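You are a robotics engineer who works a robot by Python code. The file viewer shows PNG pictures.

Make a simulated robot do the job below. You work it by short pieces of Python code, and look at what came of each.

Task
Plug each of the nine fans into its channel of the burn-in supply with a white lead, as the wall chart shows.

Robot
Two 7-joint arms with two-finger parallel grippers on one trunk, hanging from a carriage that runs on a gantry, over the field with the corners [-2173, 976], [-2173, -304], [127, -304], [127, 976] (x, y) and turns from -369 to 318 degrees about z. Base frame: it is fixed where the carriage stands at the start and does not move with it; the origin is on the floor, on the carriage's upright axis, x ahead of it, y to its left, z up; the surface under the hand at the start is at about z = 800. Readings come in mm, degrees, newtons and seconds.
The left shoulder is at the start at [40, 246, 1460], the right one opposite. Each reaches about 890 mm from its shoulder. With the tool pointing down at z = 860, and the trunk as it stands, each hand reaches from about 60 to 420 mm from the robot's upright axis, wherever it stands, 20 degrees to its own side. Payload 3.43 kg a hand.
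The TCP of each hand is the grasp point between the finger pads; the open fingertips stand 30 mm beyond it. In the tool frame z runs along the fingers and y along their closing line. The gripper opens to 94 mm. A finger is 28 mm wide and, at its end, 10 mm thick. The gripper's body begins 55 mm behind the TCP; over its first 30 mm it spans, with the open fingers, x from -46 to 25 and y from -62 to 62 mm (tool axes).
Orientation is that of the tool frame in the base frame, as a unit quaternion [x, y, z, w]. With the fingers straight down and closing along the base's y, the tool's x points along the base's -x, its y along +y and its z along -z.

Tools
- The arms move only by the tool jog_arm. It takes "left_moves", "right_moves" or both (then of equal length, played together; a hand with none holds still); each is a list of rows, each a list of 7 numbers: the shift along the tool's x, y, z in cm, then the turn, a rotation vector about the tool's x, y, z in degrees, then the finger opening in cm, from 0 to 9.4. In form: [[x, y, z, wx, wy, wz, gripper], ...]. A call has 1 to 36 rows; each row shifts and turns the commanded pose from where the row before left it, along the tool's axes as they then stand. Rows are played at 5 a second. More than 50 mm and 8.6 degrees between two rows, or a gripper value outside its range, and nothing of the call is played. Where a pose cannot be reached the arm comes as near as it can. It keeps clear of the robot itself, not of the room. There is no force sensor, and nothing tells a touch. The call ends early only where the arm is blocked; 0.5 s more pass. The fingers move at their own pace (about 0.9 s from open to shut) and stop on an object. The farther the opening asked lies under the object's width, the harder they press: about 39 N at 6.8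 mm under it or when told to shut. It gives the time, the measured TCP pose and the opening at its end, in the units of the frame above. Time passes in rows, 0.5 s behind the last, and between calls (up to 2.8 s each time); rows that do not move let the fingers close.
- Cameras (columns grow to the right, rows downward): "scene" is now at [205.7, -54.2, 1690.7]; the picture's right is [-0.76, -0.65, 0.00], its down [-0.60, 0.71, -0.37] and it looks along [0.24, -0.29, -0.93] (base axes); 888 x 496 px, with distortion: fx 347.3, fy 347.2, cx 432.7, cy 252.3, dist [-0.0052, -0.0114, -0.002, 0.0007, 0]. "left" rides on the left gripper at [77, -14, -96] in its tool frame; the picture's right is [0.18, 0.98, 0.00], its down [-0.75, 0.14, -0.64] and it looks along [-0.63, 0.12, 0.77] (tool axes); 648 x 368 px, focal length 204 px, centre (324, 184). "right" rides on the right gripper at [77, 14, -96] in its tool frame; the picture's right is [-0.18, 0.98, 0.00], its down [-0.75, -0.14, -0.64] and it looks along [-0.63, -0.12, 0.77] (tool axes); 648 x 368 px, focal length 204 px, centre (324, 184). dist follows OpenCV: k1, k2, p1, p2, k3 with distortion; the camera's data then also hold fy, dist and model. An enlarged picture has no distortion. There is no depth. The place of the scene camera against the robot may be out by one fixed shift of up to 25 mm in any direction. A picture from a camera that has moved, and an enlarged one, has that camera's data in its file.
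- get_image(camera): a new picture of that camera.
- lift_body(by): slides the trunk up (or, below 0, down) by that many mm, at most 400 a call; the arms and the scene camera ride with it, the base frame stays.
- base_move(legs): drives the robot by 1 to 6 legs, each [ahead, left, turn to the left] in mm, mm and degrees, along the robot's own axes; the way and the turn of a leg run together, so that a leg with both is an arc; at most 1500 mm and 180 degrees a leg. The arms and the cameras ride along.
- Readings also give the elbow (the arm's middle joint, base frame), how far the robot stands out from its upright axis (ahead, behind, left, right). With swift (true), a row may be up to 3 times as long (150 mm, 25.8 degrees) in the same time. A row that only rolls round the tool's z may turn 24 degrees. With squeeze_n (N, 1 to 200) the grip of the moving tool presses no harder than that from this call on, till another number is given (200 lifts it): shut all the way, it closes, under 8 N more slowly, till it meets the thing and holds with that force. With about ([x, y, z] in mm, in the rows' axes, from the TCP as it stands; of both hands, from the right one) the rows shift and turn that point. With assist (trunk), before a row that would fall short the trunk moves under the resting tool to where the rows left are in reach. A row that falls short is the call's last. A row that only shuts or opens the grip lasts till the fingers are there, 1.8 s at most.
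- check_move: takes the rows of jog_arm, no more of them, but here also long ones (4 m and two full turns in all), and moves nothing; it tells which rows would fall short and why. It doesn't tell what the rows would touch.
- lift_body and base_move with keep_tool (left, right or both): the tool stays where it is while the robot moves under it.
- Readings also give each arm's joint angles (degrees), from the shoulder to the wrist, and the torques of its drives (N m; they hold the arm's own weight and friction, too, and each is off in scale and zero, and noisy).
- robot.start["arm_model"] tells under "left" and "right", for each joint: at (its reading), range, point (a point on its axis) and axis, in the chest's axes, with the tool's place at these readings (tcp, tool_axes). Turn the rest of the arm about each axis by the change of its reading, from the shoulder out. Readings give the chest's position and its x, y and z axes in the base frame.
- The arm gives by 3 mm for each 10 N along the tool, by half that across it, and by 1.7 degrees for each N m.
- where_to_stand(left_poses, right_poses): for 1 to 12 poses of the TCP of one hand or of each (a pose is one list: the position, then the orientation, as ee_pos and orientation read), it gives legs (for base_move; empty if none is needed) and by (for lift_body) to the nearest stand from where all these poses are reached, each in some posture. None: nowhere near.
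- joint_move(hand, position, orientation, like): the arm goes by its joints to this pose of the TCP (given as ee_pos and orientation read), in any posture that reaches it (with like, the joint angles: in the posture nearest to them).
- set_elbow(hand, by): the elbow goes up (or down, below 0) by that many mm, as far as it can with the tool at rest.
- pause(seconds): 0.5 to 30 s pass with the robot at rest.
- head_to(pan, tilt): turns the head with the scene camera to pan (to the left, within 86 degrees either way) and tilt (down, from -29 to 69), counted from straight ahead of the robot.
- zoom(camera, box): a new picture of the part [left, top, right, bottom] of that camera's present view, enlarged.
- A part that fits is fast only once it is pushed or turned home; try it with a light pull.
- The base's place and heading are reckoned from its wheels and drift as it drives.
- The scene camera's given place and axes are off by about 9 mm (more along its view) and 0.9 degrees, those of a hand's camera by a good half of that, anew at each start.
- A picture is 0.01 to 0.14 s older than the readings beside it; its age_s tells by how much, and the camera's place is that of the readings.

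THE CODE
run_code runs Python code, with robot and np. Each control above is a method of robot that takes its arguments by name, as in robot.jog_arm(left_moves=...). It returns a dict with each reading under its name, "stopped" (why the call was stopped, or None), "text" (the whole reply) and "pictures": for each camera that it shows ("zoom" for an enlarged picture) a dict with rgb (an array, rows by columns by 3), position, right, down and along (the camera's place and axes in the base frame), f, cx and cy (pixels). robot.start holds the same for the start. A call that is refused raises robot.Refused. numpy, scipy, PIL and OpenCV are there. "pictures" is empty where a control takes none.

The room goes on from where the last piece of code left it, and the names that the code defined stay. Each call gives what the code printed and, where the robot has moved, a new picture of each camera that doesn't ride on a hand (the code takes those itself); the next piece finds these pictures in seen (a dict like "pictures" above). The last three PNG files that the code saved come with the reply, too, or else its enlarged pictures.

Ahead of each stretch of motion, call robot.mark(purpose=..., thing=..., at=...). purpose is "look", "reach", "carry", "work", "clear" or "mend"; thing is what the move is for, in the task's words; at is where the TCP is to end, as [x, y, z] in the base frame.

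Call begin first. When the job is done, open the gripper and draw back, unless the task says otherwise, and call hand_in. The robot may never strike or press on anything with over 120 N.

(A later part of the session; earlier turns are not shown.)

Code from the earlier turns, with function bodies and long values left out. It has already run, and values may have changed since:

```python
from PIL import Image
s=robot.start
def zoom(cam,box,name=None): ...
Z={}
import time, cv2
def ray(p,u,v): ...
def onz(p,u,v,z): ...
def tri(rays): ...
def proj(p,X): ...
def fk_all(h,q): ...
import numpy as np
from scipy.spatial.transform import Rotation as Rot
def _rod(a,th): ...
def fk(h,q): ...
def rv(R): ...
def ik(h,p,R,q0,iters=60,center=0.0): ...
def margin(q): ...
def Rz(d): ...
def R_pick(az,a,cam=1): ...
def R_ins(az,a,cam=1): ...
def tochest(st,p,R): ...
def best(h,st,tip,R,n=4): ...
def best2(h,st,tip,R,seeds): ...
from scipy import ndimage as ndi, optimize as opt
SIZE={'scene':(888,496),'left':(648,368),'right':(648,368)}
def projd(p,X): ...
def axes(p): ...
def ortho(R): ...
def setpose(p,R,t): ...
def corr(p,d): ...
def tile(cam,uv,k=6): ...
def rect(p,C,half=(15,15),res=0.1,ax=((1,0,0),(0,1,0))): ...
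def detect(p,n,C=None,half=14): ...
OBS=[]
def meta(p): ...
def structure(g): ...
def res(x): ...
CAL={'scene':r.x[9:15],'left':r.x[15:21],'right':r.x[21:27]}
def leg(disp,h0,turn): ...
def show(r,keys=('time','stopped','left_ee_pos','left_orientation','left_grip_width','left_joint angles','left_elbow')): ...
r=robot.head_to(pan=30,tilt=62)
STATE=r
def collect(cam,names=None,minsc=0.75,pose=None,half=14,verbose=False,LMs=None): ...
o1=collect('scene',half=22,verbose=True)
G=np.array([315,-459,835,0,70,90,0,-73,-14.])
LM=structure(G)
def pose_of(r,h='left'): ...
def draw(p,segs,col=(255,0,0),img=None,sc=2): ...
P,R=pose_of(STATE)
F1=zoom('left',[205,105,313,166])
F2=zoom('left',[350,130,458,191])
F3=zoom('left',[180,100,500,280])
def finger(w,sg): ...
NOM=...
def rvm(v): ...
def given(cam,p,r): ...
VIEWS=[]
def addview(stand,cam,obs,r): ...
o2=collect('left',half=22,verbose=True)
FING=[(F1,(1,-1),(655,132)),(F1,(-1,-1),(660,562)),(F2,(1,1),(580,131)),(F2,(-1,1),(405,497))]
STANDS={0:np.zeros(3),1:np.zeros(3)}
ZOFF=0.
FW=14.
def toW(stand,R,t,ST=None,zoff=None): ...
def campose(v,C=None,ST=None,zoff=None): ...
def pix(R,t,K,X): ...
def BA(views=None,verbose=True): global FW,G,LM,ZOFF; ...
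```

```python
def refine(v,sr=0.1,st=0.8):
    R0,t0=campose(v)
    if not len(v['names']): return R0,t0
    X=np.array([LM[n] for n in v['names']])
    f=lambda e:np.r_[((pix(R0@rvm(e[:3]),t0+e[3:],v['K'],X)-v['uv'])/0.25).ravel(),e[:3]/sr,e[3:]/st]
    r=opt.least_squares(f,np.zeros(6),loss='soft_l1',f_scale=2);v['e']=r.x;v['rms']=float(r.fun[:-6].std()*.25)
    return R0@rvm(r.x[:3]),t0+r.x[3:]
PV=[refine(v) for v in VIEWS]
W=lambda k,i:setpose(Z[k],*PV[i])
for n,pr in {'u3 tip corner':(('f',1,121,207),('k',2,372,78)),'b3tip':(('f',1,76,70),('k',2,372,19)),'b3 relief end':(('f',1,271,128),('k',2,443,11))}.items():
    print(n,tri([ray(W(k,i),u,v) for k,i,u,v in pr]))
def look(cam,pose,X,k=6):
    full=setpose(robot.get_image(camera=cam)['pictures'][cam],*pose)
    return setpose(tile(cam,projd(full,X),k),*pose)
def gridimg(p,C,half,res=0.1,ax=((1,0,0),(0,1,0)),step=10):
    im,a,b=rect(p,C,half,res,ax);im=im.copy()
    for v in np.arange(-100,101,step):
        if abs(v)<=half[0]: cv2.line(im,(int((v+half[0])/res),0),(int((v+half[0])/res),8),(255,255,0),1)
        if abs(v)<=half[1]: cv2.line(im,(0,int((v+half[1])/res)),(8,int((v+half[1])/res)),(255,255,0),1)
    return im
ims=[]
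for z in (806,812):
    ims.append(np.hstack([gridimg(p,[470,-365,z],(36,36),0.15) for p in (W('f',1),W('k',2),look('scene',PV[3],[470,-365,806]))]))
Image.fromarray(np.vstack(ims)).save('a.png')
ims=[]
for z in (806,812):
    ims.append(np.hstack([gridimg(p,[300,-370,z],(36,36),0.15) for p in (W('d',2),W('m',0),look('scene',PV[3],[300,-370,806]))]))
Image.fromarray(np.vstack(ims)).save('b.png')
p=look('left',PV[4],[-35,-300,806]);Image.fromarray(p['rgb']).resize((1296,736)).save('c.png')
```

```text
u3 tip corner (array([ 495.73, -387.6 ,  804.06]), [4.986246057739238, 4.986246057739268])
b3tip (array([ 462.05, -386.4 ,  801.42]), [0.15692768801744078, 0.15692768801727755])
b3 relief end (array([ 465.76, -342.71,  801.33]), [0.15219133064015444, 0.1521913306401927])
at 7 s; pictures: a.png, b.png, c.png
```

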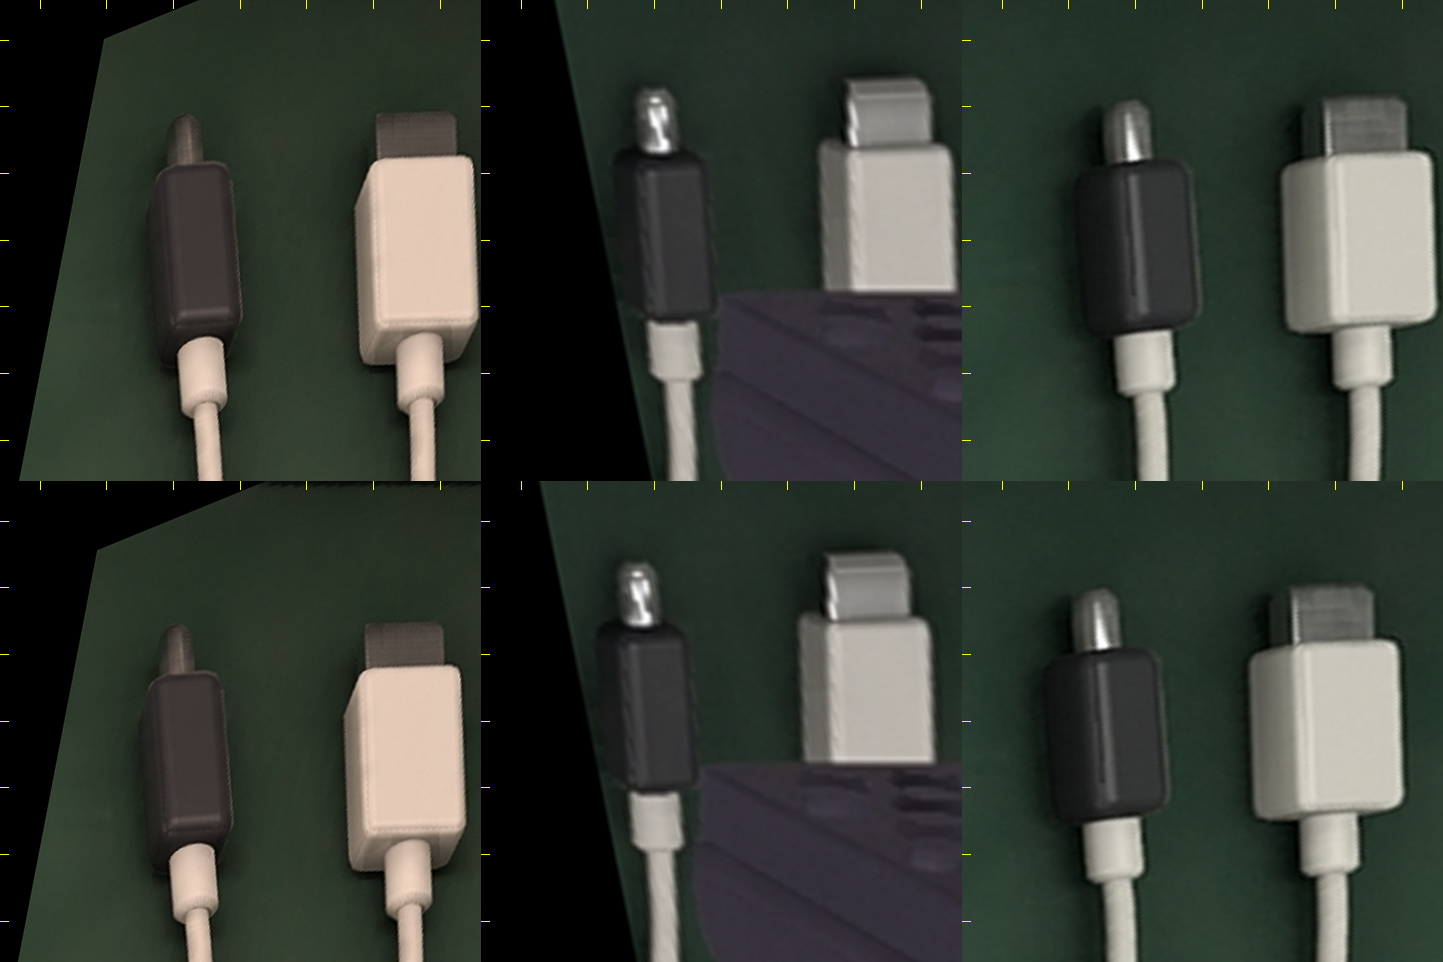

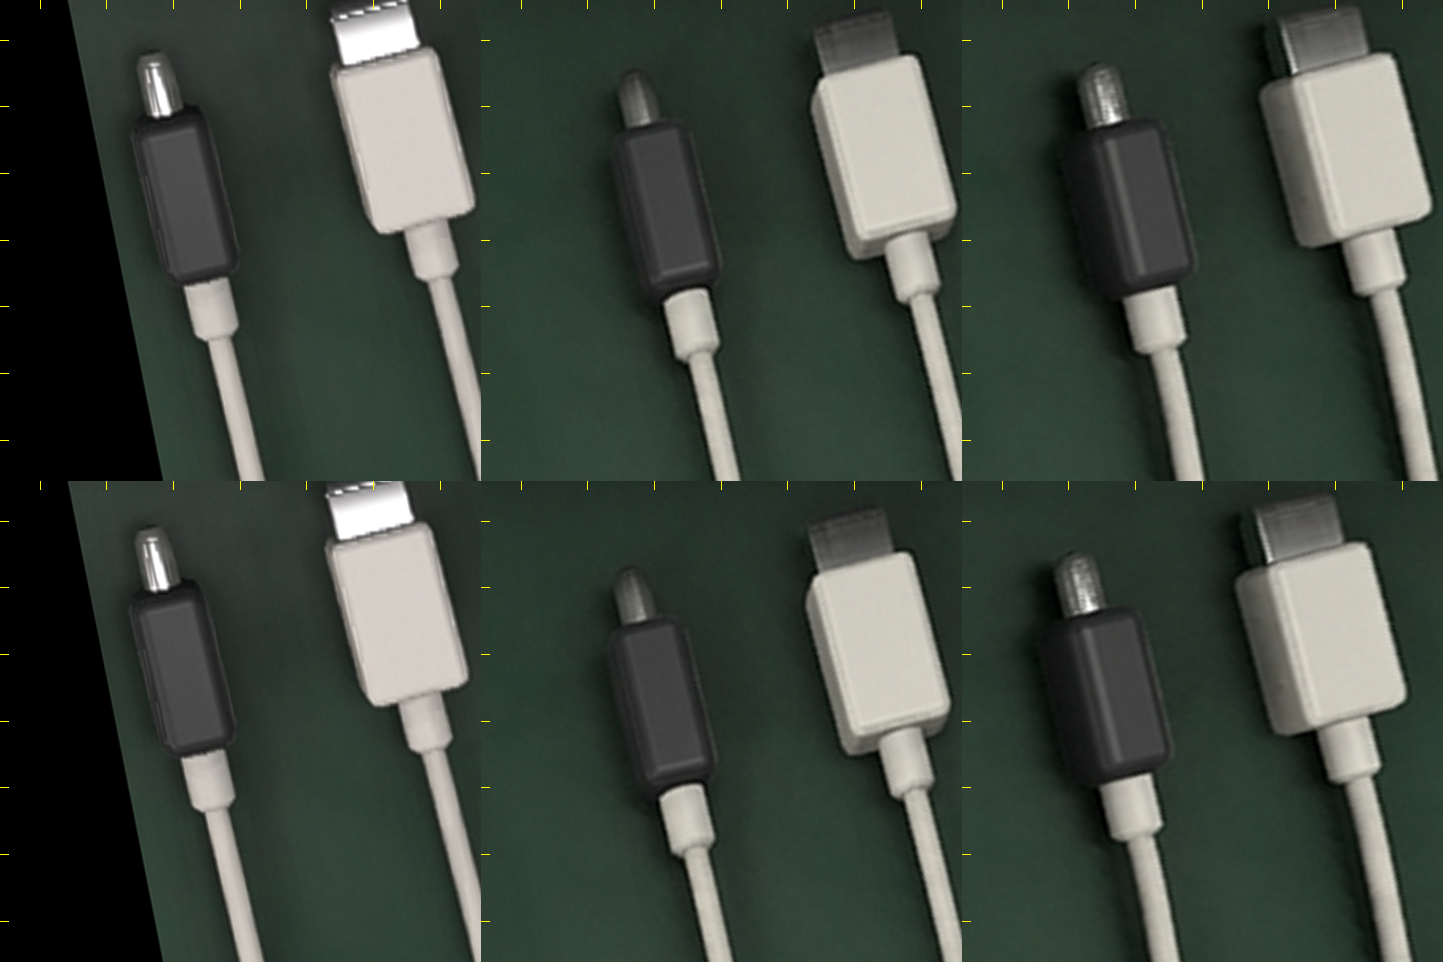

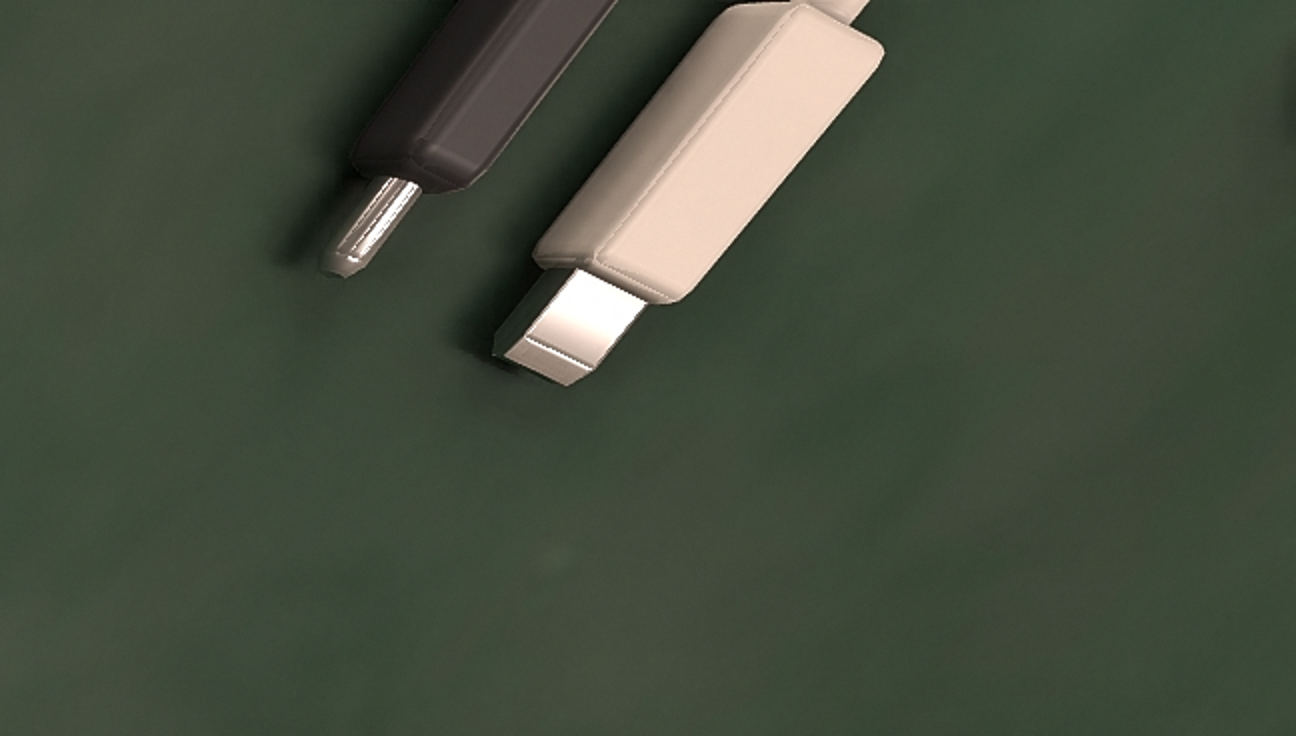

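```python
from scipy.spatial import ConvexHull
def _sph():
    v=[]
    for el in(-90,-60,-30,0,30,60,90):
        for az in range(0,360,30):
            v.append([np.sin(np.radians(el)),np.cos(np.radians(el))*np.cos(np.radians(az)),np.cos(np.radians(el))*np.sin(np.radians(az))])
    return np.unique(np.round(v,6),axis=0)
_S=_sph()
def rbox(c,h,r):
    out=[]
    for sx in(1,-1):
        for sy in(1,-1):
            for sz in(1,-1):
                sg=np.array([sx,sy,sz]);m=(_S*sg>=-1e-9).all(1);out.append(np.array(c)+sg*(np.array(h)-r)+r*_S[m])
    return np.vstack(out)
def ring(x,r,n=24):
    t=np.arange(n)*2*np.pi/n;return np.c_[np.full(n,x),r*np.cos(t),r*np.sin(t)]
def quad(x,a,b): return np.array([[x,a,b],[x,-a,b],[x,a,-b],[x,-a,-b]],float)
DIM={'u':np.array([25,16,10,1.3,10,12,4.5,3,11,2,8,3.4]),'b':np.array([26,11,11,2.,10,5.5,5.5,3,3,3,8,3.4])}
def parts(kind,D=None):
    L,Wd,H,r,tl,tw,th,cl,ew,eh,rl,rr=DIM[kind] if D is None else D
    body=rbox([-L/2,0,0],[L/2,Wd/2,H/2],r)
    if kind=='u': tip=np.vstack([quad(0,tw/2,th/2),quad(tl-cl,tw/2,th/2),quad(tl,ew/2,eh/2)])
    else: tip=np.vstack([ring(0,tw/2),ring(tl-cl,tw/2),ring(tl,ew/2)])
    return [body,tip,np.vstack([ring(-L,rr),ring(-L-rl,rr)])]
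def hits(o,X,eq,eps=0.15):
    d=X-o;num=-(eq[:,:3]@o+eq[:,3]+eps);den=d@eq[:,:3].T
    with np.errstate(divide='ignore',invalid='ignore'): t=num/den
    t0=np.where(den<0,t,-np.inf).max(1);t1=np.where(den>0,t,np.inf).min(1)
    return (t0<t1)&(t0<1)&(t1>0)
def silh(p,PT,R,t,occ=(),step=3,use=(0,1,2)):
    Wp=[v@R.T+t for v in PT];eqs=[ConvexHull(v).equations for v in Wp];out=[]
    for k in use:
        uv=proj(p,Wp[k]);hv=ConvexHull(uv).vertices;h2=np.roll(hv,-1);e=uv[h2]-uv[hv];ln=np.linalg.norm(e,axis=1);cs=np.r_[0,np.cumsum(ln)]
        ss=np.arange(0,cs[-1],step);j=np.searchsorted(cs,ss,'right')-1;fr=(ss-cs[j])/ln[j]
        X=Wp[k][hv[j]]*(1-fr[:,None])+Wp[k][h2[j]]*fr[:,None];nr=np.c_[e[j,1],-e[j,0]]/ln[j,None];ok=np.ones(len(X),bool)
        for m in range(len(PT)):
            if m!=k: ok&=~hits(p['position'],X,eqs[m],-0.25)
        for eq in occ: ok&=~hits(p['position'],X,eq,0)
        q=proj(p,X);H_,W_=p['rgb'].shape[:2];ok&=(q[:,0]>3)&(q[:,0]<W_-4)&(q[:,1]>3)&(q[:,1]<H_-4)
        out.append((k,hv[j][ok],h2[j][ok],fr[ok],nr[ok]))
    return out
def sp3(PT,sl): return np.vstack([PT[k][a]*(1-f[:,None])+PT[k][b]*f[:,None] for k,a,b,f,n in sl])
def feat(p):
    if '_ft' not in p:
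        im=cv2.GaussianBlur(p['rgb'].astype(np.float32),(0,0),0.8);sm=im.sum(2)+25
        p['_ft']=np.dstack([np.sqrt(im.mean(2)+5)*6,(im[...,1]-im[...,0])/sm*260,(im[...,1]-im[...,2])/sm*200])
    return p['_ft']
def search(p,q,nr,L):
    ft=feat(p);r_=np.arange(-L-1.5,L+1.51,0.5);tg=np.c_[-nr[:,1],nr[:,0]];v=0
    for o in(-1.2,0,1.2):
        xy=(q[:,None]+tg[:,None]*o+nr[:,None]*r_[None,:,None]).astype(np.float32);v=v+cv2.remap(ft,xy[...,0],xy[...,1],cv2.INTER_LINEAR,borderMode=cv2.BORDER_REPLICATE)/3
    g=np.linalg.norm(v[:,3:]-v[:,:-3],axis=2);rm=(r_[3:]+r_[:-3])/2
    gs=np.minimum(g,14+0.15*g)*np.exp(-0.5*(rm/(0.8*L))**2);k=np.clip(gs.argmax(1),1,len(rm)-2);i=np.arange(len(q))
    for _ in range(2): k=np.clip(k+(g[i,k+1]>g[i,k])*1-((g[i,k-1]>g[i,k])&(g[i,k-1]>g[i,k+1]))*1,1,len(rm)-2)
    a,b,c=g[i,k-1],g[i,k],g[i,k+1];d=np.clip((a-c)/(2*(a-2*b+c)-1e-9),-1,1)*0.5
    return rm[k]+d,np.clip((b-2.5)/6,0,1)
def fitplug(kind,pics,model,x0,sig,occ=(),Ls=(2.5,1.5,1,.6,.5,.4),use=(0,1,2),prior=None):
    """model(x)->(R,t,D); search ranges in mm"""
    x=np.array(x0,float);xp=np.array(x0 if prior is None else prior,float)
    for Lm in Ls:
        R,t,D=model(x);PT=parts(kind,D);data=[]
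        for p in pics:
            sl=silh(p,PT,R,t,occ,use=use);nr=np.vstack([a[4] for a in sl])
            if len(nr)<5: continue
            q=proj(p,sp3(PT,sl)@R.T+t);ppm=p['f']/((t-p['position'])@p['along']);d,w=search(p,q,nr,max(Lm*ppm,2.))
            data.append((p,sl,nr,(q*nr).sum(1)+d,w,max(Lm*ppm/4,0.6)))
        def f(x):
            R,t,D=model(x);P2=PT if D is None else parts(kind,D)
            return [((proj(p,sp3(P2,sl)@R.T+t)*nr).sum(1)-m) for p,sl,nr,m,w,sc in data]
        for it in range(4):
            r0=f(x);r=np.concatenate(r0);J=np.stack([(np.concatenate(f(x+1e-3*np.eye(len(x))[j]))-r)/1e-3 for j in range(len(x))],1)
            w=np.concatenate([d_[4]/(1+(ri/d_[5])**2)/(3*d_[5])**2 for ri,d_ in zip(r0,data)])
            H=J.T@(J*w[:,None])+np.diag(1/np.array(sig,float)**2);x=x-np.linalg.solve(H,J.T@(w*r)+(x-xp)/np.array(sig,float)**2)
    r0=f(x);info=[(len(ri),round(float(np.mean((abs(ri)<1.0)&(d_[4]>.3))),2)) for ri,d_ in zip(r0,data)]
    return x,np.sqrt(np.diag(np.linalg.inv(H))),info
def overlay(p,kind,R,t,D=None,occ=(),size=(480,480),mm=52,extra=()):
    PT=parts(kind,D);c=proj(p,t+R@[-11,0,0]);ppm=p['f']/((t-p['position'])@p['along']);k=size[0]/(mm*ppm)
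    M=np.array([[k,0,size[0]/2-k*c[0]],[0,k,size[1]/2-k*c[1]]]);im=cv2.warpAffine(p['rgb'],M,size,flags=cv2.INTER_CUBIC)
    im=(255*(im/255.)**0.75).astype(np.uint8)
    sl=silh(p,PT,R,t,occ,step=6/k)
    for q in proj(p,sp3(PT,sl)@R.T+t): cv2.circle(im,tuple(np.round((M@[q[0],q[1],1])*16).astype(int)),12,(255,0,0),-1,cv2.LINE_AA,4)
    for sg in extra: cv2.polylines(im,[np.round((np.c_[proj(p,np.array(sg)),np.ones(len(sg))]@M.T)*16).astype(np.int32)],False,(0,255,255),1,cv2.LINE_AA,4)
    return im
TZ=796.3
def lying(kind,x,D=None):
    return Rz(x[3]),np.array(x[:3]),D
# lead 3 (four views) and lead 5 (three)
sc3=look('scene',PV[3],[470,-365,803]);pl3=[W('f',1),W('k',2),sc3]
sc5=look('scene',PV[3],[300,-370,803]);pl5=[W('d',2),W('m',0),sc5]
rows=[]
for kind,pl,x0 in(('u',pl3,[497,-378,801.3,-90]),('b',pl3,[463,-377,801.8,-94]),('u',pl5,[321,-391,801.3,-102]),('b',pl5,[288,-384,801.8,-102])):
    x,sd,info=fitplug(kind,pl,lambda x:lying(kind,x),x0,[5,5,2,5],Ls=(4,3,2,1.2,.8))
    x,sd,info=fitplug(kind,pl,lambda x:lying(kind,x,x[4:]),np.r_[x,DIM[kind]],[5,5,2,5]+[1.5]*12,Ls=(1.5,1,.8,.6,.5))
    print(kind,x,sd,info);rows.append(np.hstack([overlay(p,kind,*lying(kind,x,x[4:])) for p in pl]))
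Image.fromarray(np.vstack(rows[:2])).save('a.png');Image.fromarray(np.vstack(rows[2:])).save('b.png')
```

```text
u [ 497.58 -378.47  800.26  -92.     25.68   15.98   11.19    1.81    9.33   12.1     4.77    2.51   10.58    1.75    8.36    3.47] [0.11 0.24 0.22 0.24 0.36 0.24 0.44 0.45 0.38 0.55 1.06 0.85 0.61 0.97 0.33 0.09] [(188, 0.93), (65, 0.6), (90, 0.96)]
b [ 463.1  -377.22  801.09  -94.34   25.16   11.95   11.62    2.69    9.39    5.28    5.5     2.43    3.17    3.      8.74    3.47] [0.09 0.26 0.22 0.2  0.48 0.22 0.6  0.47 0.4  0.27 1.5  0.86 0.71 1.5  0.38 0.08] [(176, 0.88), (56, 0.8), (80, 0.91)]
u [ 321.9  -396.83  800.18 -104.56   25.52   16.11   10.73    1.69    9.27   11.71    5.04    2.65   10.82    1.78    8.51    3.5 ] [0.12 0.23 0.25 0.3  0.35 0.25 0.8  0.54 0.34 0.41 1.08 1.08 0.88 1.33 0.35 0.13] [(98, 0.89), (95, 0.94), (93, 0.92)]
b [ 289.15 -388.23  800.79 -103.35   25.51   12.29   11.59    3.02    9.11    5.48    5.5     2.88    2.9     3.      8.61    3.5 ] [0.12 0.25 0.25 0.31 0.45 0.21 0.86 0.52 0.45 0.33 1.5  0.95 1.05 1.5  0.41 0.13] [(89, 0.88), (82, 0.95), (80, 0.95)]
at 7 s; pictures: a.png, b.png
```

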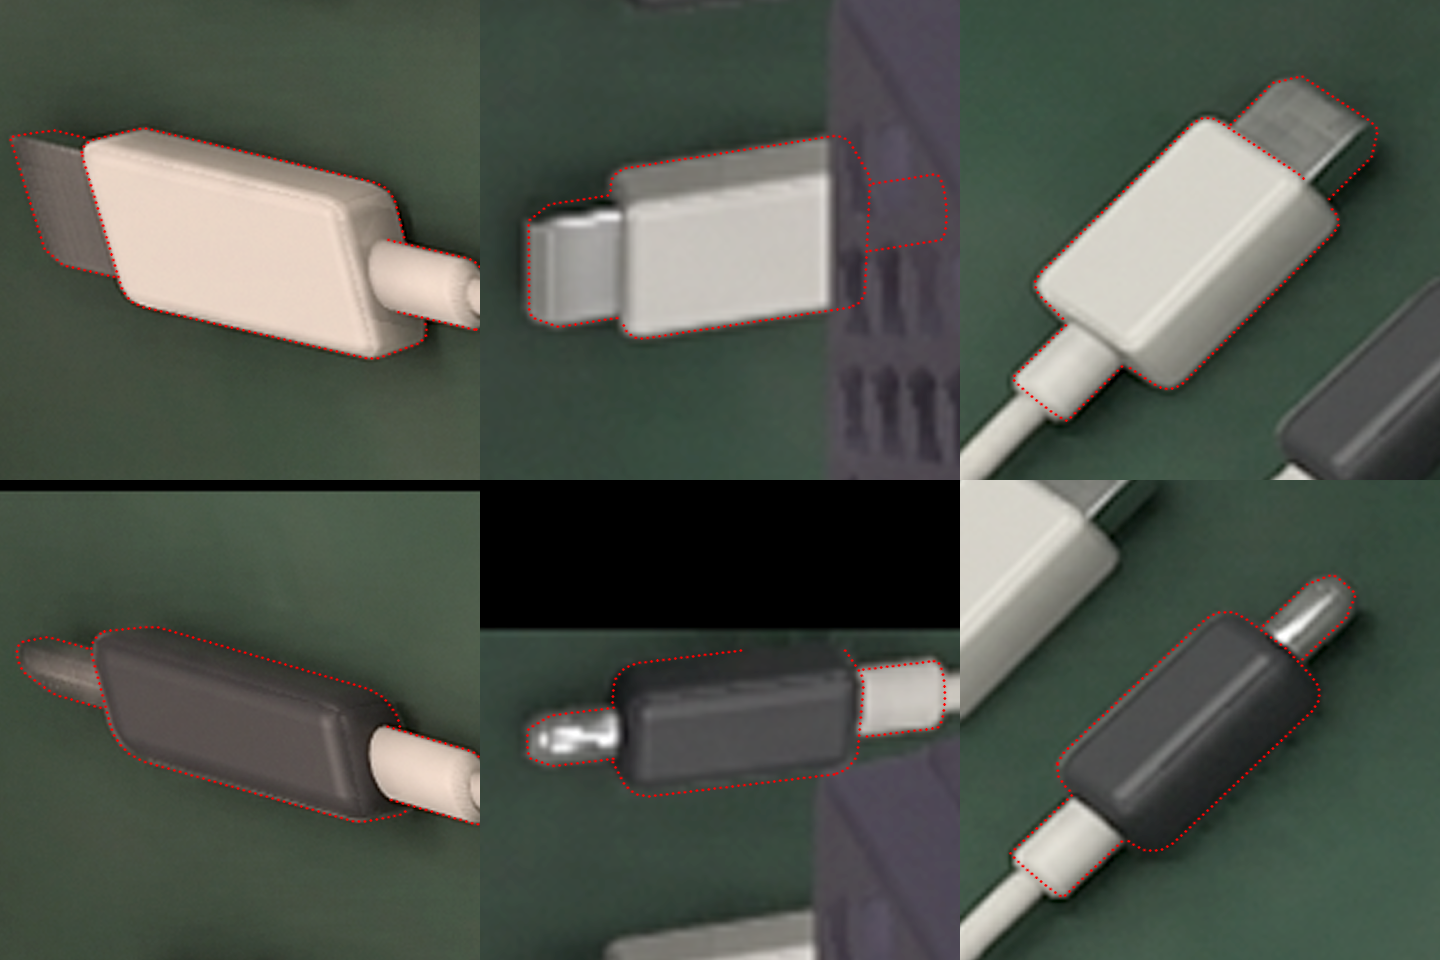

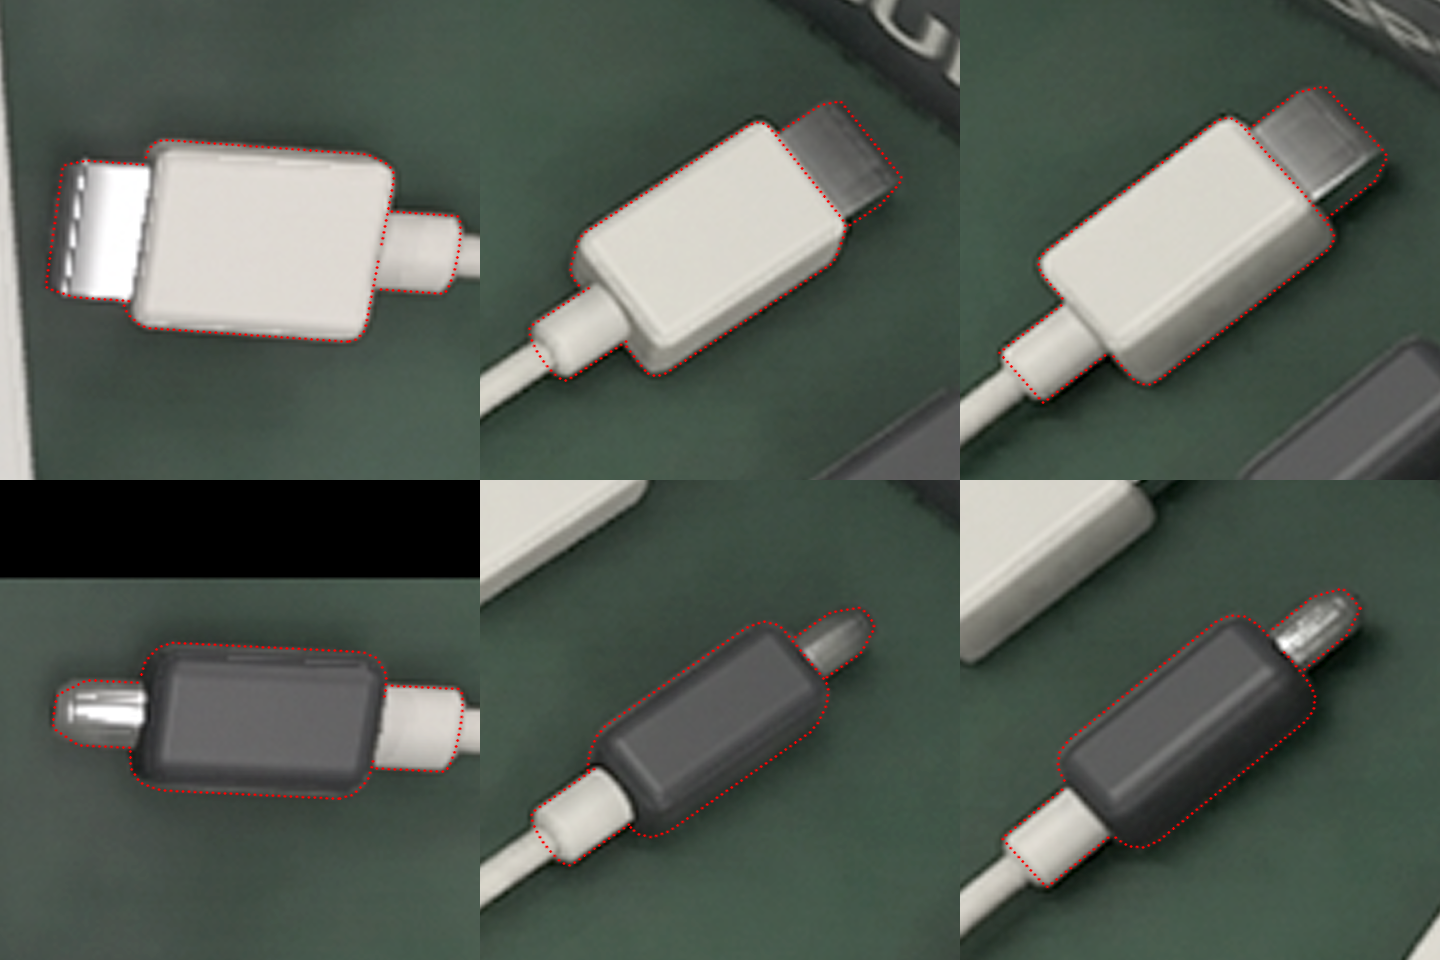

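```python
DIM['u']=np.array([25.6,16,11,1.7,9.3,12,4.6,2.6,10.7,1.8,8.4,3.48]);DIM['b']=np.array([25.4,12,12,2.8,9.3,5.4,5.4,2.6,3,3,8.6,3.48])
TZ=794.8
Ws=W('s',3)
g0={1:((250,63),(259,52),(270,72),(280,60)),2:((287,102),(294,88),(311,106),(321,92)),3:((360,131),(374,118),(381,143),(395,131)),4:((384,195),(390,179),(411,197),(416,180)),5:((477,182),(492,171),(493,201),(508,189)),6:((518,226),(528,210),(542,238),(553,222)),7:((519,322),(529,304),(546,333),(555,315))}
PL={}
def init(p,kind,c,tip):
    z=TZ+DIM[kind][2]/2;A=onz(p,*c,z);B=onz(p,*tip,z);d=(B-A)/np.linalg.norm(B-A);return np.r_[A+12.7*d,np.degrees(np.arctan2(d[1],d[0]))]
ims=[]
for i,g in g0.items():
    for kind,c,tip in(('u',g[0],g[1]),('b',g[2],g[3])):
        x0=init(Ws,kind,c,tip);p=look('scene',PV[3],x0[:3])
        x,sd,info=fitplug(kind,[p],lambda x:lying(kind,x),x0,[5,5,.05,8],Ls=(4,3,2,1.2,.8,.7));PL[kind,i]=x;print(kind,i,x,info);ims.append(overlay(p,kind,*lying(kind,x),size=(240,240)))
for i,g in {8:((286,149),(353,138),(323,250),(384,238)),9:((565,245),(607,202),(647,324),(686,277))}.items():
    for kind,c,tip in(('u',g[0],g[1]),('b',g[2],g[3])):
        p=W('i',0);x0=init(p,kind,c,tip);pics=[p]+([look('left',PV[4],x0[:3]-Rz(x0[3])@[12,0,0],4)] if i==9 else [])
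        x,sd,info=fitplug(kind,pics,lambda x:lying(kind,x),x0,[5,5,.05 if i==8 else 2,8],Ls=(4,3,2,1.2,.8,.7));PL[kind,i]=x;print(kind,i,x,info);ims.append(overlay(pics[-1],kind,*lying(kind,x),size=(240,240)))
Image.fromarray(np.vstack([np.hstack(ims[i:i+6]) for i in(0,6,12)])).save('a.png')
# fan head and supply edges
print('fan hub',tri([ray(W('b',0),601,280),ray(setpose(F3,*PV[4]),1150/2,335/2)]))
print('supply corners',onz(W('b',0),448,373,835),onz(W('b',0),403,436,835))
```

```text
u 1 [ 700.72 -377.3   800.3   -84.87] [(88, 0.95)]
b 1 [ 667.02 -380.43  800.8   -84.96] [(77, 0.87)]
u 2 [ 615.26 -359.98  800.3   -68.88] [(89, 0.93)]
b 2 [ 582.   -370.48  800.8   -74.27] [(78, 0.95)]
u 3 [ 497.61 -378.29  800.3   -91.93] [(93, 0.97)]
b 3 [ 463.08 -377.45  800.8   -94.31] [(83, 0.87)]
u 4 [ 415.55 -326.63  800.3   -65.51] [(94, 0.94)]
b 4 [ 385.75 -340.62  800.8   -63.06] [(79, 0.87)]
u 5 [ 321.74 -396.75  800.3  -104.66] [(93, 0.97)]
b 5 [ 289.28 -388.16  800.8  -103.34] [(84, 0.94)]
u 6 [ 245.14 -378.29  800.3   -85.97] [(96, 0.88)]
b 6 [ 211.38 -380.7   800.8   -85.85] [(84, 0.89)]
u 7 [ 170.94 -290.73  800.3   -84.42] [(104, 0.92)]
b 7 [ 138.48 -294.65  800.8   -84.27] [(90, 0.96)]
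u 8 [  73.74 -288.73  800.3  -128.9 ] [(126, 0.97)]
b 8 [  46.5  -268.95  800.8  -126.21] [(111, 0.94)]
u 9 [  -7.51 -326.89  800.17  -96.59] [(128, 0.93), (119, 0.97)]
b 9 [ -41.31 -323.01  800.93  -96.57] [(112, 0.93), (83, 0.81)]
fan hub (array([ -44.74, -573.03,  892.55]), [0.14557358233007142, 0.14557358233005402])
supply corners [ -13.38 -474.8   835.  ] [ -12.64 -413.88  835.  ]
at 7 s; pictures: a.png
```

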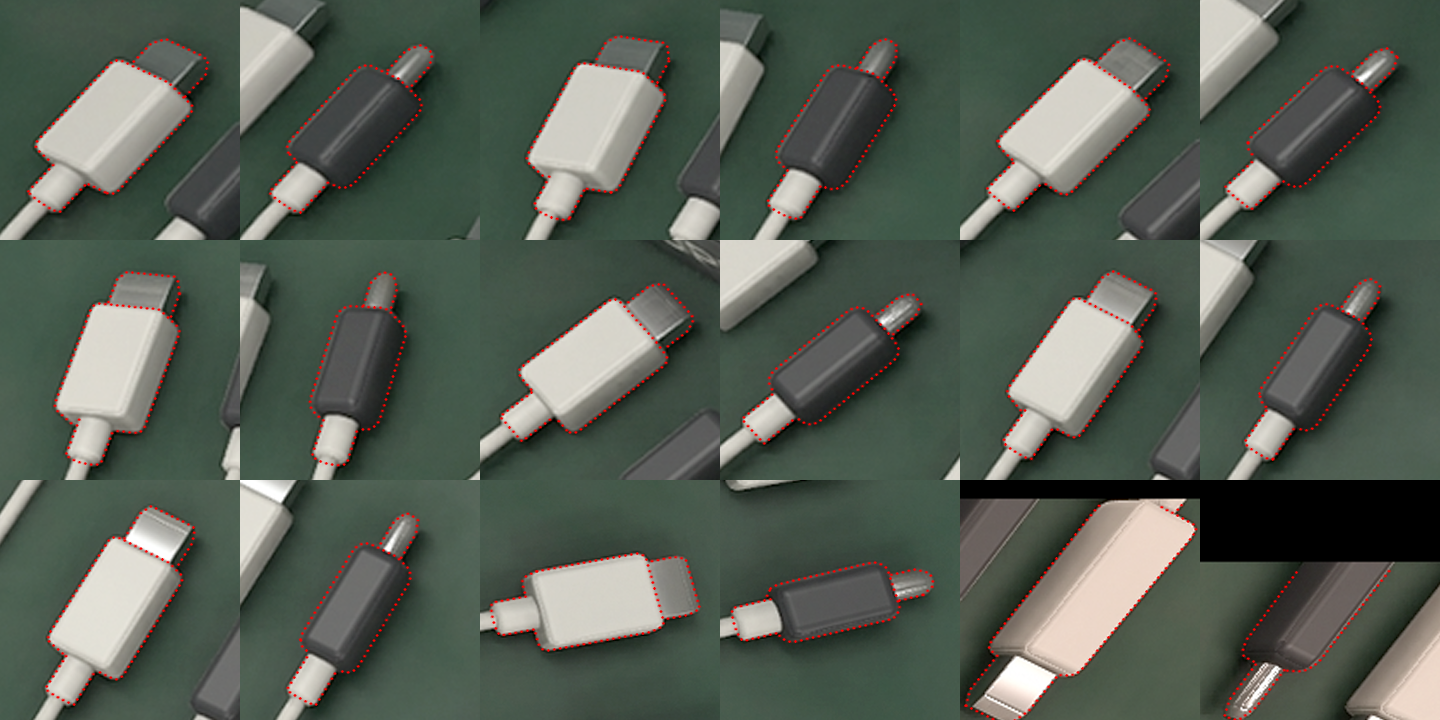

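```python
from scipy.interpolate import CubicSpline, PchipInterpolator
from scipy.spatial.transform import RotationSpline, Slerp
STAND=1;ALPHA=60.
def fromW(p,R):
    a=STANDS[STAND];Q=Rz(a[2]);c=np.array([200,-400,0.]);return Q.T@(np.array(p)-c-[a[0],a[1],ZOFF])+c,Q.T@R
def inW(p,R):
    R2,t=toW(STAND,R,np.array(p,float));return t,R2
CORNER=np.array([-13.5,0,30.])   # lower fingertip corner in the tool frame
def grasp_pose(kind,x,back=17.,clear=1.5,a=None):
    R=R_pick(x[3],a or ALPHA);u=Rz(x[3])[:,0];Pc=np.array([x[0],x[1],TZ+clear])-back*u
    return Pc-R@CORNER,R
def mkrows(cur,poses,grips):
    p,R=cur;rows=[]
    for (p2,R2),g in zip(poses,grips):
        rows.append([float(v) for v in np.r_[R.T@(p2-p)/10,np.degrees(rv(R.T@R2)),g/10]]);p,R=p2,R2
    return rows
def smooth(keys,piv=np.array([0,0,30.]),vmax=38,wmax=8.2,ramp=3,rampend=None):
    """keys: list of (p,R) of the TCP; spline through the pivot point; returns poses per row"""
    X=np.array([p+R@piv for p,R in keys]);Rs=Rot.from_matrix([R for p,R in keys])
    dl=[max(np.linalg.norm(X[i+1]-X[i])/vmax,np.degrees((Rs[i].inv()*Rs[i+1]).magnitude())/wmax,0.3)**0.75 for i in range(len(X)-1)]
    tt=np.r_[0,np.cumsum(dl)];sx=PchipInterpolator(tt,X);sr=Slerp(tt,Rs)
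    u=np.linspace(0,tt[-1],600);XX=sx(u);RR=sr(u);PP=XX-RR.apply(piv)
    c=np.maximum(np.linalg.norm(np.diff(PP,axis=0),axis=1)/vmax,np.degrees((RR[:-1].inv()*RR[1:]).magnitude())/wmax);cs=np.r_[0,np.cumsum(c+1e-9)];T=cs[-1]
    re=rampend or ramp;n=1
    while True:
        i=np.arange(n);v=np.minimum(1,np.minimum((i+1)/(ramp+.0),(n-i)/(re+.0)))
        if v.sum()>=T: break
        n+=1
    uu=np.interp(np.cumsum(v)/v.sum()*T,cs,u);uu[-1]=tt[-1];RR=sr(np.clip(uu,0,tt[-1]));PP=sx(uu)-RR.apply(piv)
    return [(PP[i],RR[i].as_matrix()) for i in range(n)]
def rotkeys(R0,R1,sign_axis=None,fr=(0.5,)):
    v=rv(R0.T@R1)
    if sign_axis is not None and v@sign_axis<0: v=v*(1-2*np.pi/np.linalg.norm(v))
    return [R0@Rot.from_rotvec(v*f).as_matrix() for f in fr]
def check(rows):
    r=robot.check_move(left_moves=rows);return r['text']
robot.mark(purpose='reach',thing='the white lead for channel 9',at=[-337,-445,997])
r=robot.lift_body(by=-100);STATE=r;print(r['text'])
P,R=pose_of(r);CMD=(P,R)
pg,Rg=grasp_pose('u',PL['u',9]);pre=fromW(pg+[0,0,28]-Rz(PL['u',9][3])[:,0]*8,Rg)
m1,m2=rotkeys(R,pre[1],np.array([0,0,1.]),(0.36,0.76))
keys=[CMD,(np.array([-190,-400,1000.]),m1),(np.array([-30,-310,930.]),m2),pre]
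ps=smooth(keys);rows=mkrows(CMD,ps,np.linspace(94,26,len(ps)));print(len(rows),check(rows))
```

```text
time: 8.3
left_ee_pos: [-337.4, -445.6, 999.0]
left_orientation: [0.71, 0.704, 0.0, 0.0]
left_grip_width: 93.7
left_joint angles: [28.6, -12.0, -47.7, 83.2, 33.1, -114.9, 16.8]
left_joint torques: [17.91, -9.8, 3.3, 11.89, 0.26, 0.28, 0.16]
left_elbow: [-99.1, -203.9, 1083.4]
right_ee_pos: [-730.3, -325.9, 1049.6]
right_orientation: [0.71, 0.704, 0.001, -0.001]
right_grip_width: 94.2
right_joint angles: [-20.9, 98.0, 6.8, 117.0, -73.9, 0.2, 119.0]
right_joint torques: [10.13, 14.01, 7.82, -1.62, -0.24, -0.18, -0.08]
right_elbow: [-832.3, -71.1, 1397.1]
trunk travel left (down, up): [-513.0, 268.0]
robot x, y, heading: [-253.2, 11.5, -90.6]
stands out: [505.0, 94.0, 314.0, 655.0]
chest position: [-250.0, 10.2, 1359.4]
chest axes: [[-0.009, -1.0, 0.0001], [1.0, -0.009, -0.0001], [0.0001, 0.0001, 1.0]]
head pan, tilt: [29.9, 62.0]
25 left hand would fall short: row 2, 3, 4, 5, 6, 7, 8, 9, 10, 11, 12, 13, 14, 15, 16, 17, 18, 19, 20, 21, 22, 23, 24, 25 (row 2: the arm would meet the robot's body; short by 9.0 mm and 4.0 degrees; another posture of the arm reaches the last pose; with assist the robot looks for a place from which the rows are in reach)
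at 8 s; pictures: scene
```

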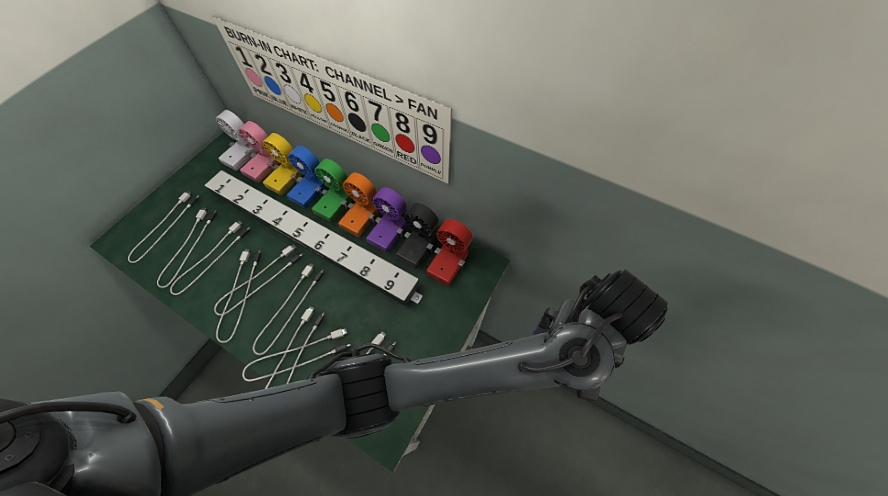

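```python
def chest(r): return np.r_[r['chest position'],r['robot x, y, heading'][2]]
def fkb(q,st,h='left'):
    p,R,pts,_=fk(h,q);Q=Rz(st[3]);return Q@p+st[:3],Q@R,pts@Q.T+st[:3]
def solve(pose,st,seed,center=0.3):
    p,R=tochest(st,*pose);return ik('left',p,R,seed,80,center)
st=chest(STATE);q0=np.array(STATE['left_joint angles'])
qt,e,_=solve(pre,st,[-9,60,-70,110,55,-27,-150]);print(qt,e,fkb(qt,st)[2][3])
def jpath(q0,qt,st,end,cur,lag7=0.0,N=9):
    keys=[cur]
    for f in np.linspace(0,1,N)[1:-1]:
        q=q0+(qt-q0)*f;q[6]=q0[6]+(qt[6]-q0[6])*np.clip((f-lag7)/(1-lag7),0,1);keys.append(fkb(q,st)[:2])
    return keys+[end]
for lag in(0,0.15,0.3):
    keys=jpath(q0,qt,st,pre,CMD,lag);ps=smooth(keys,vmax=45);rows=mkrows(CMD,ps,np.linspace(94,26,len(ps)));print(lag,len(rows),check(rows))
    print(np.array([p+R@[0,0,30] for p,R in keys]).round())
```

```text
[  -9.6    55.88  -74.97  113.42   59.67  -19.73 -145.18] 0.0006146131611024844 [ 259.57   -7.28 1146.  ]
0 26 every row is in reach
[[-337. -446.  969.]
 [-287. -464.  912.]
 [-235. -470.  869.]
 [-183. -465.  837.]
 [-136. -449.  816.]
 [ -94. -424.  807.]
 [ -58. -390.  807.]
 [ -28. -351.  818.]
 [  -3. -308.  838.]]
0.15 27 every row is in reach
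[[-337. -446.  969.]
 [-287. -464.  912.]
 [-235. -470.  869.]
 [-183. -465.  837.]
 [-136. -449.  816.]
 [ -94. -424.  807.]
 [ -58. -390.  807.]
 [ -28. -351.  818.]
 [  -3. -308.  838.]]
0.3 29 every row is in reach
[[-337. -446.  969.]
 [-287. -464.  912.]
 [-235. -470.  869.]
 [-183. -465.  837.]
 [-136. -449.  816.]
 [ -94. -424.  807.]
 [ -58. -390.  807.]
 [ -28. -351.  818.]
 [  -3. -308.  838.]]
at 8 s; pictures: scene
```

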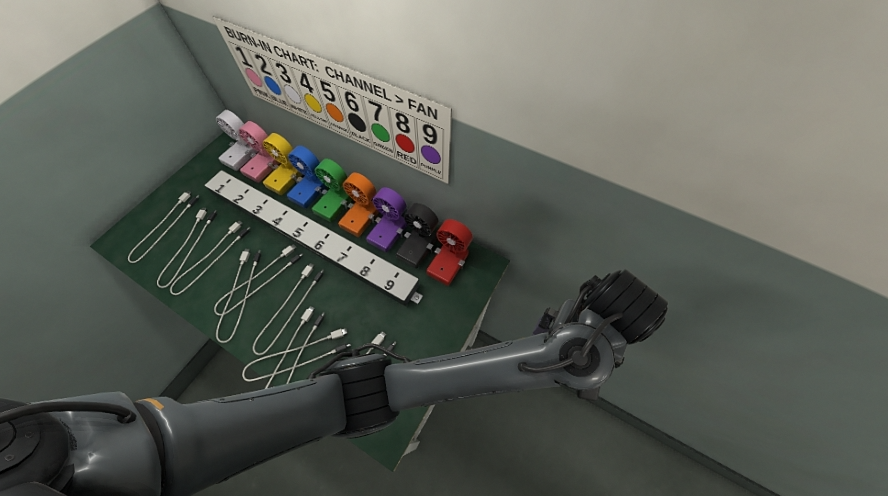

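```python
def boxpts(lo,hi,n=3):
    return np.stack(np.meshgrid(*[np.linspace(a,b,max(2,int((b-a)/12)+1)) for a,b in zip(lo,hi)]),-1).reshape(-1,3)
def hand_pts(w):
    f=[boxpts([-13.5,w/2,10],[13.5,w/2+10,30]),boxpts([-14,w/2,-55],[14,w/2+18,8])];f+=[a*[1,-1,1] for a in f]
    return {'finger':np.vstack(f),'body':np.vstack([boxpts([-46,-62,-85],[25,62,-55]),boxpts([-55,-50,-135],[45,50,-85]),boxpts([-55,-55,-240],[55,55,-135])]),'cam':np.vstack([boxpts([60,-38,-125],[102,10,-80]),boxpts([30,-25,-135],[70,0,-105])])}
OBST={'table':([-180,-660,700],[810,-100,TZ]),'supply':([-13,-475,700],[643,-414,835]),'wallY':([-2000,-900,0],[2000,-645,3000]),'wallX':([800,-900,0],[1000,2000,3000])}
for i in range(1,10):
    x=LM['f%d'%i][0];OBST['base%d'%i]=([x-33,-625,700],[x+33,-505,821]);OBST['head%d'%i]=([x-37,-610,821],[x+37,-569,931])
def clearance(ps,grips,skip=()):
    out={}
    for i,((p,R),g) in enumerate(zip(ps,grips)):
        p,R=inW(p,R)
        for nm,pts in hand_pts(g).items():
            X=pts@R.T+p
            for on,(lo,hi) in OBST.items():
                if on in skip: continue
                d=np.maximum(np.array(lo)-X,X-np.array(hi));d=np.where((d>0).any(1),np.linalg.norm(np.clip(d,0,None),axis=1),d.max(1)).min()
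                if d<out.get(nm,(1e9,))[0]: out[nm]=(round(float(d),1),on,i)
    return out
LOG=[]
def play(ps,grips,**kw):
    global CMD,STATE,GRIP
    grips=np.broadcast_to(grips,(len(ps),));rows=mkrows(CMD,ps,grips)
    r=robot.jog_arm(left_moves=rows,**kw);STATE=r;CMD=ps[-1];GRIP=float(grips[-1]);P,R=pose_of(r)
    LOG.append((CMD,r['text']))
    print('t',r['time'],'stopped',r['stopped'],'err',P-CMD[0],np.degrees(rv(R@CMD[1].T)),'grip',r['left_grip_width'],'q',r['left_joint angles'],'elbow',r['left_elbow'],'chest z',r['chest position'][2])
    return r
keys=jpath(q0,qt,st,pre,CMD,0)
for i,z in enumerate([969,958,944,929,913,897,881,863]):
    if i: p,R=keys[i];keys[i]=(p+[0,0,z-(p+R@[0,0,30])[2]],R)
ps=smooth(keys,vmax=45);gr=np.linspace(94,26,len(ps));rows=mkrows(CMD,ps,gr);c=check(rows);print(len(rows),c,clearance(ps,gr))
if c.startswith('every row'):
    robot.mark(purpose='reach',thing='USB plug of the white lead for channel 9',at=fromW(pg,Rg)[0].tolist())
    r=play(ps,gr);print(r['text'])
    Image.fromarray(robot.get_image(camera='left')['pictures']['left']['rgb']).resize((1296,736),Image.LANCZOS).save('a.png')
```

```text
26 left hand would fall short: row 2, 24, 25, 26 (row 2: the arm would meet the robot's body; short by 7.0 mm and 3.0 degrees; another posture of the arm reaches the last pose; with assist the robot looks for a place from which the rows are in reach) {'finger': (29.5, 'table', 25), 'body': (43.9, 'table', 25), 'cam': (134.7, 'table', 25)}
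at 8 s; pictures: scene
```

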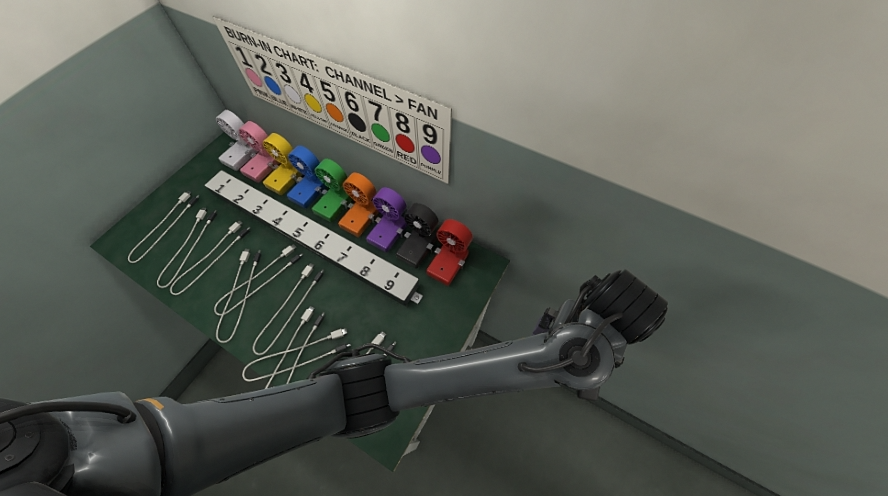

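```python
def simq(ps,q,st,center=0.0):
    out=[]
    for pose in ps:
        q,e,_=ik('left',*tochest(st,*pose),q,25,center);out.append(np.r_[q,e])
    return np.array(out)
print(simq(ps,q0,st)[::3].round())
for lag in(0,0.15,0.3):
  for zs in([969,935,915,900,890,880,872,860],[969,920,895,885,880,875,868,858],[969,945,930,920,910,897,881,863]):
    keys=jpath(q0,qt,st,pre,CMD,lag)
    for i,z in enumerate(zs):
        if i: p,R=keys[i];keys[i]=(p+[0,0,z-(p+R@[0,0,30])[2]],R)
    ps=smooth(keys,vmax=45);gr=np.linspace(94,26,len(ps));rows=mkrows(CMD,ps,gr);print(lag,zs,len(rows),check(rows)[:170],clearance(ps[:-4],gr)['finger'])
```

```text
[[  29.  -11.  -48.   84.   32. -115.   15.    0.]
 [  25.   -2.  -49.   94.   25. -109.    3.    0.]
 [  21.   10.  -51.  103.   17. -101.  -10.    0.]
 [  19.   23.  -55.  111.   10.  -93.  -18.    0.]
 [  27.   38.  -70.  117.    3.  -85.  -19.    0.]
 [  61.   44. -117.  121.    5.  -80.   -9.    0.]
 [  84.   22. -147.  122.  -27.  -84.   34.   52.]
 [  70.   21. -147.  117.  -74. -100.   56.    1.]
 [  60.   26. -147.  111.  -84. -115.   45.    1.]]
0 [969, 935, 915, 900, 890, 880, 872, 860] 26 left hand would fall short: row 25, 26 (row 25: the arm would meet the robot's body; short by 12.0 mm and 5.0 degrees; another posture of the arm reaches the last pose; w (43.9, 'supply', 17)
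0 [969, 920, 895, 885, 880, 875, 868, 858] 26 every row is in reach (41.6, 'supply', 17)
0 [969, 945, 930, 920, 910, 897, 881, 863] 26 left hand would fall short: row 25, 26 (row 25: the arm would meet the robot's body; short by 12.0 mm and 5.0 degrees; another posture of the arm reaches the last pose; w (46.7, 'table', 21)
0.15 [969, 935, 915, 900, 890, 880, 872, 860] 27 left hand would fall short: row 26, 27 (row 26: the arm would meet the robot's body; short by 11.0 mm and 5.0 degrees; another posture of the arm reaches the last pose; w (41.8, 'table', 22)
0.15 [969, 920, 895, 885, 880, 875, 868, 858] 27 left hand would fall short: row 26, 27 (row 26: the arm would meet the robot's body; short by 11.0 mm and 5.0 degrees; another posture of the arm reaches the last pose; w (40.2, 'table', 22)
0.15 [969, 945, 930, 920, 910, 897, 881, 863] 27 left hand would fall short: row 26, 27 (row 26: the arm would meet the robot's body; short by 11.0 mm and 5.0 degrees; another posture of the arm reaches the last pose; w (44.0, 'table', 22)
0.3 [969, 935, 915, 900, 890, 880, 872, 860] 28 left hand would fall short: row 27, 28 (row 27: the arm would meet the robot's body; short by 9.0 mm and 5.0 degrees; another posture of the arm reaches the last pose; wi (39.2, 'table', 23)
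0.3 [969, 920, 895, 885, 880, 875, 868, 858] 28 every row is in reach (37.9, 'table', 23)
0.3 [969, 945, 930, 920, 910, 897, 881, 863] 28 left hand would fall short: row 27, 28 (row 27: the arm would meet the robot's body; short by 10.0 mm and 5.0 degrees; another posture of the arm reaches the last pose; w (40.9, 'table', 23)
at 8 s; pictures: scene
```

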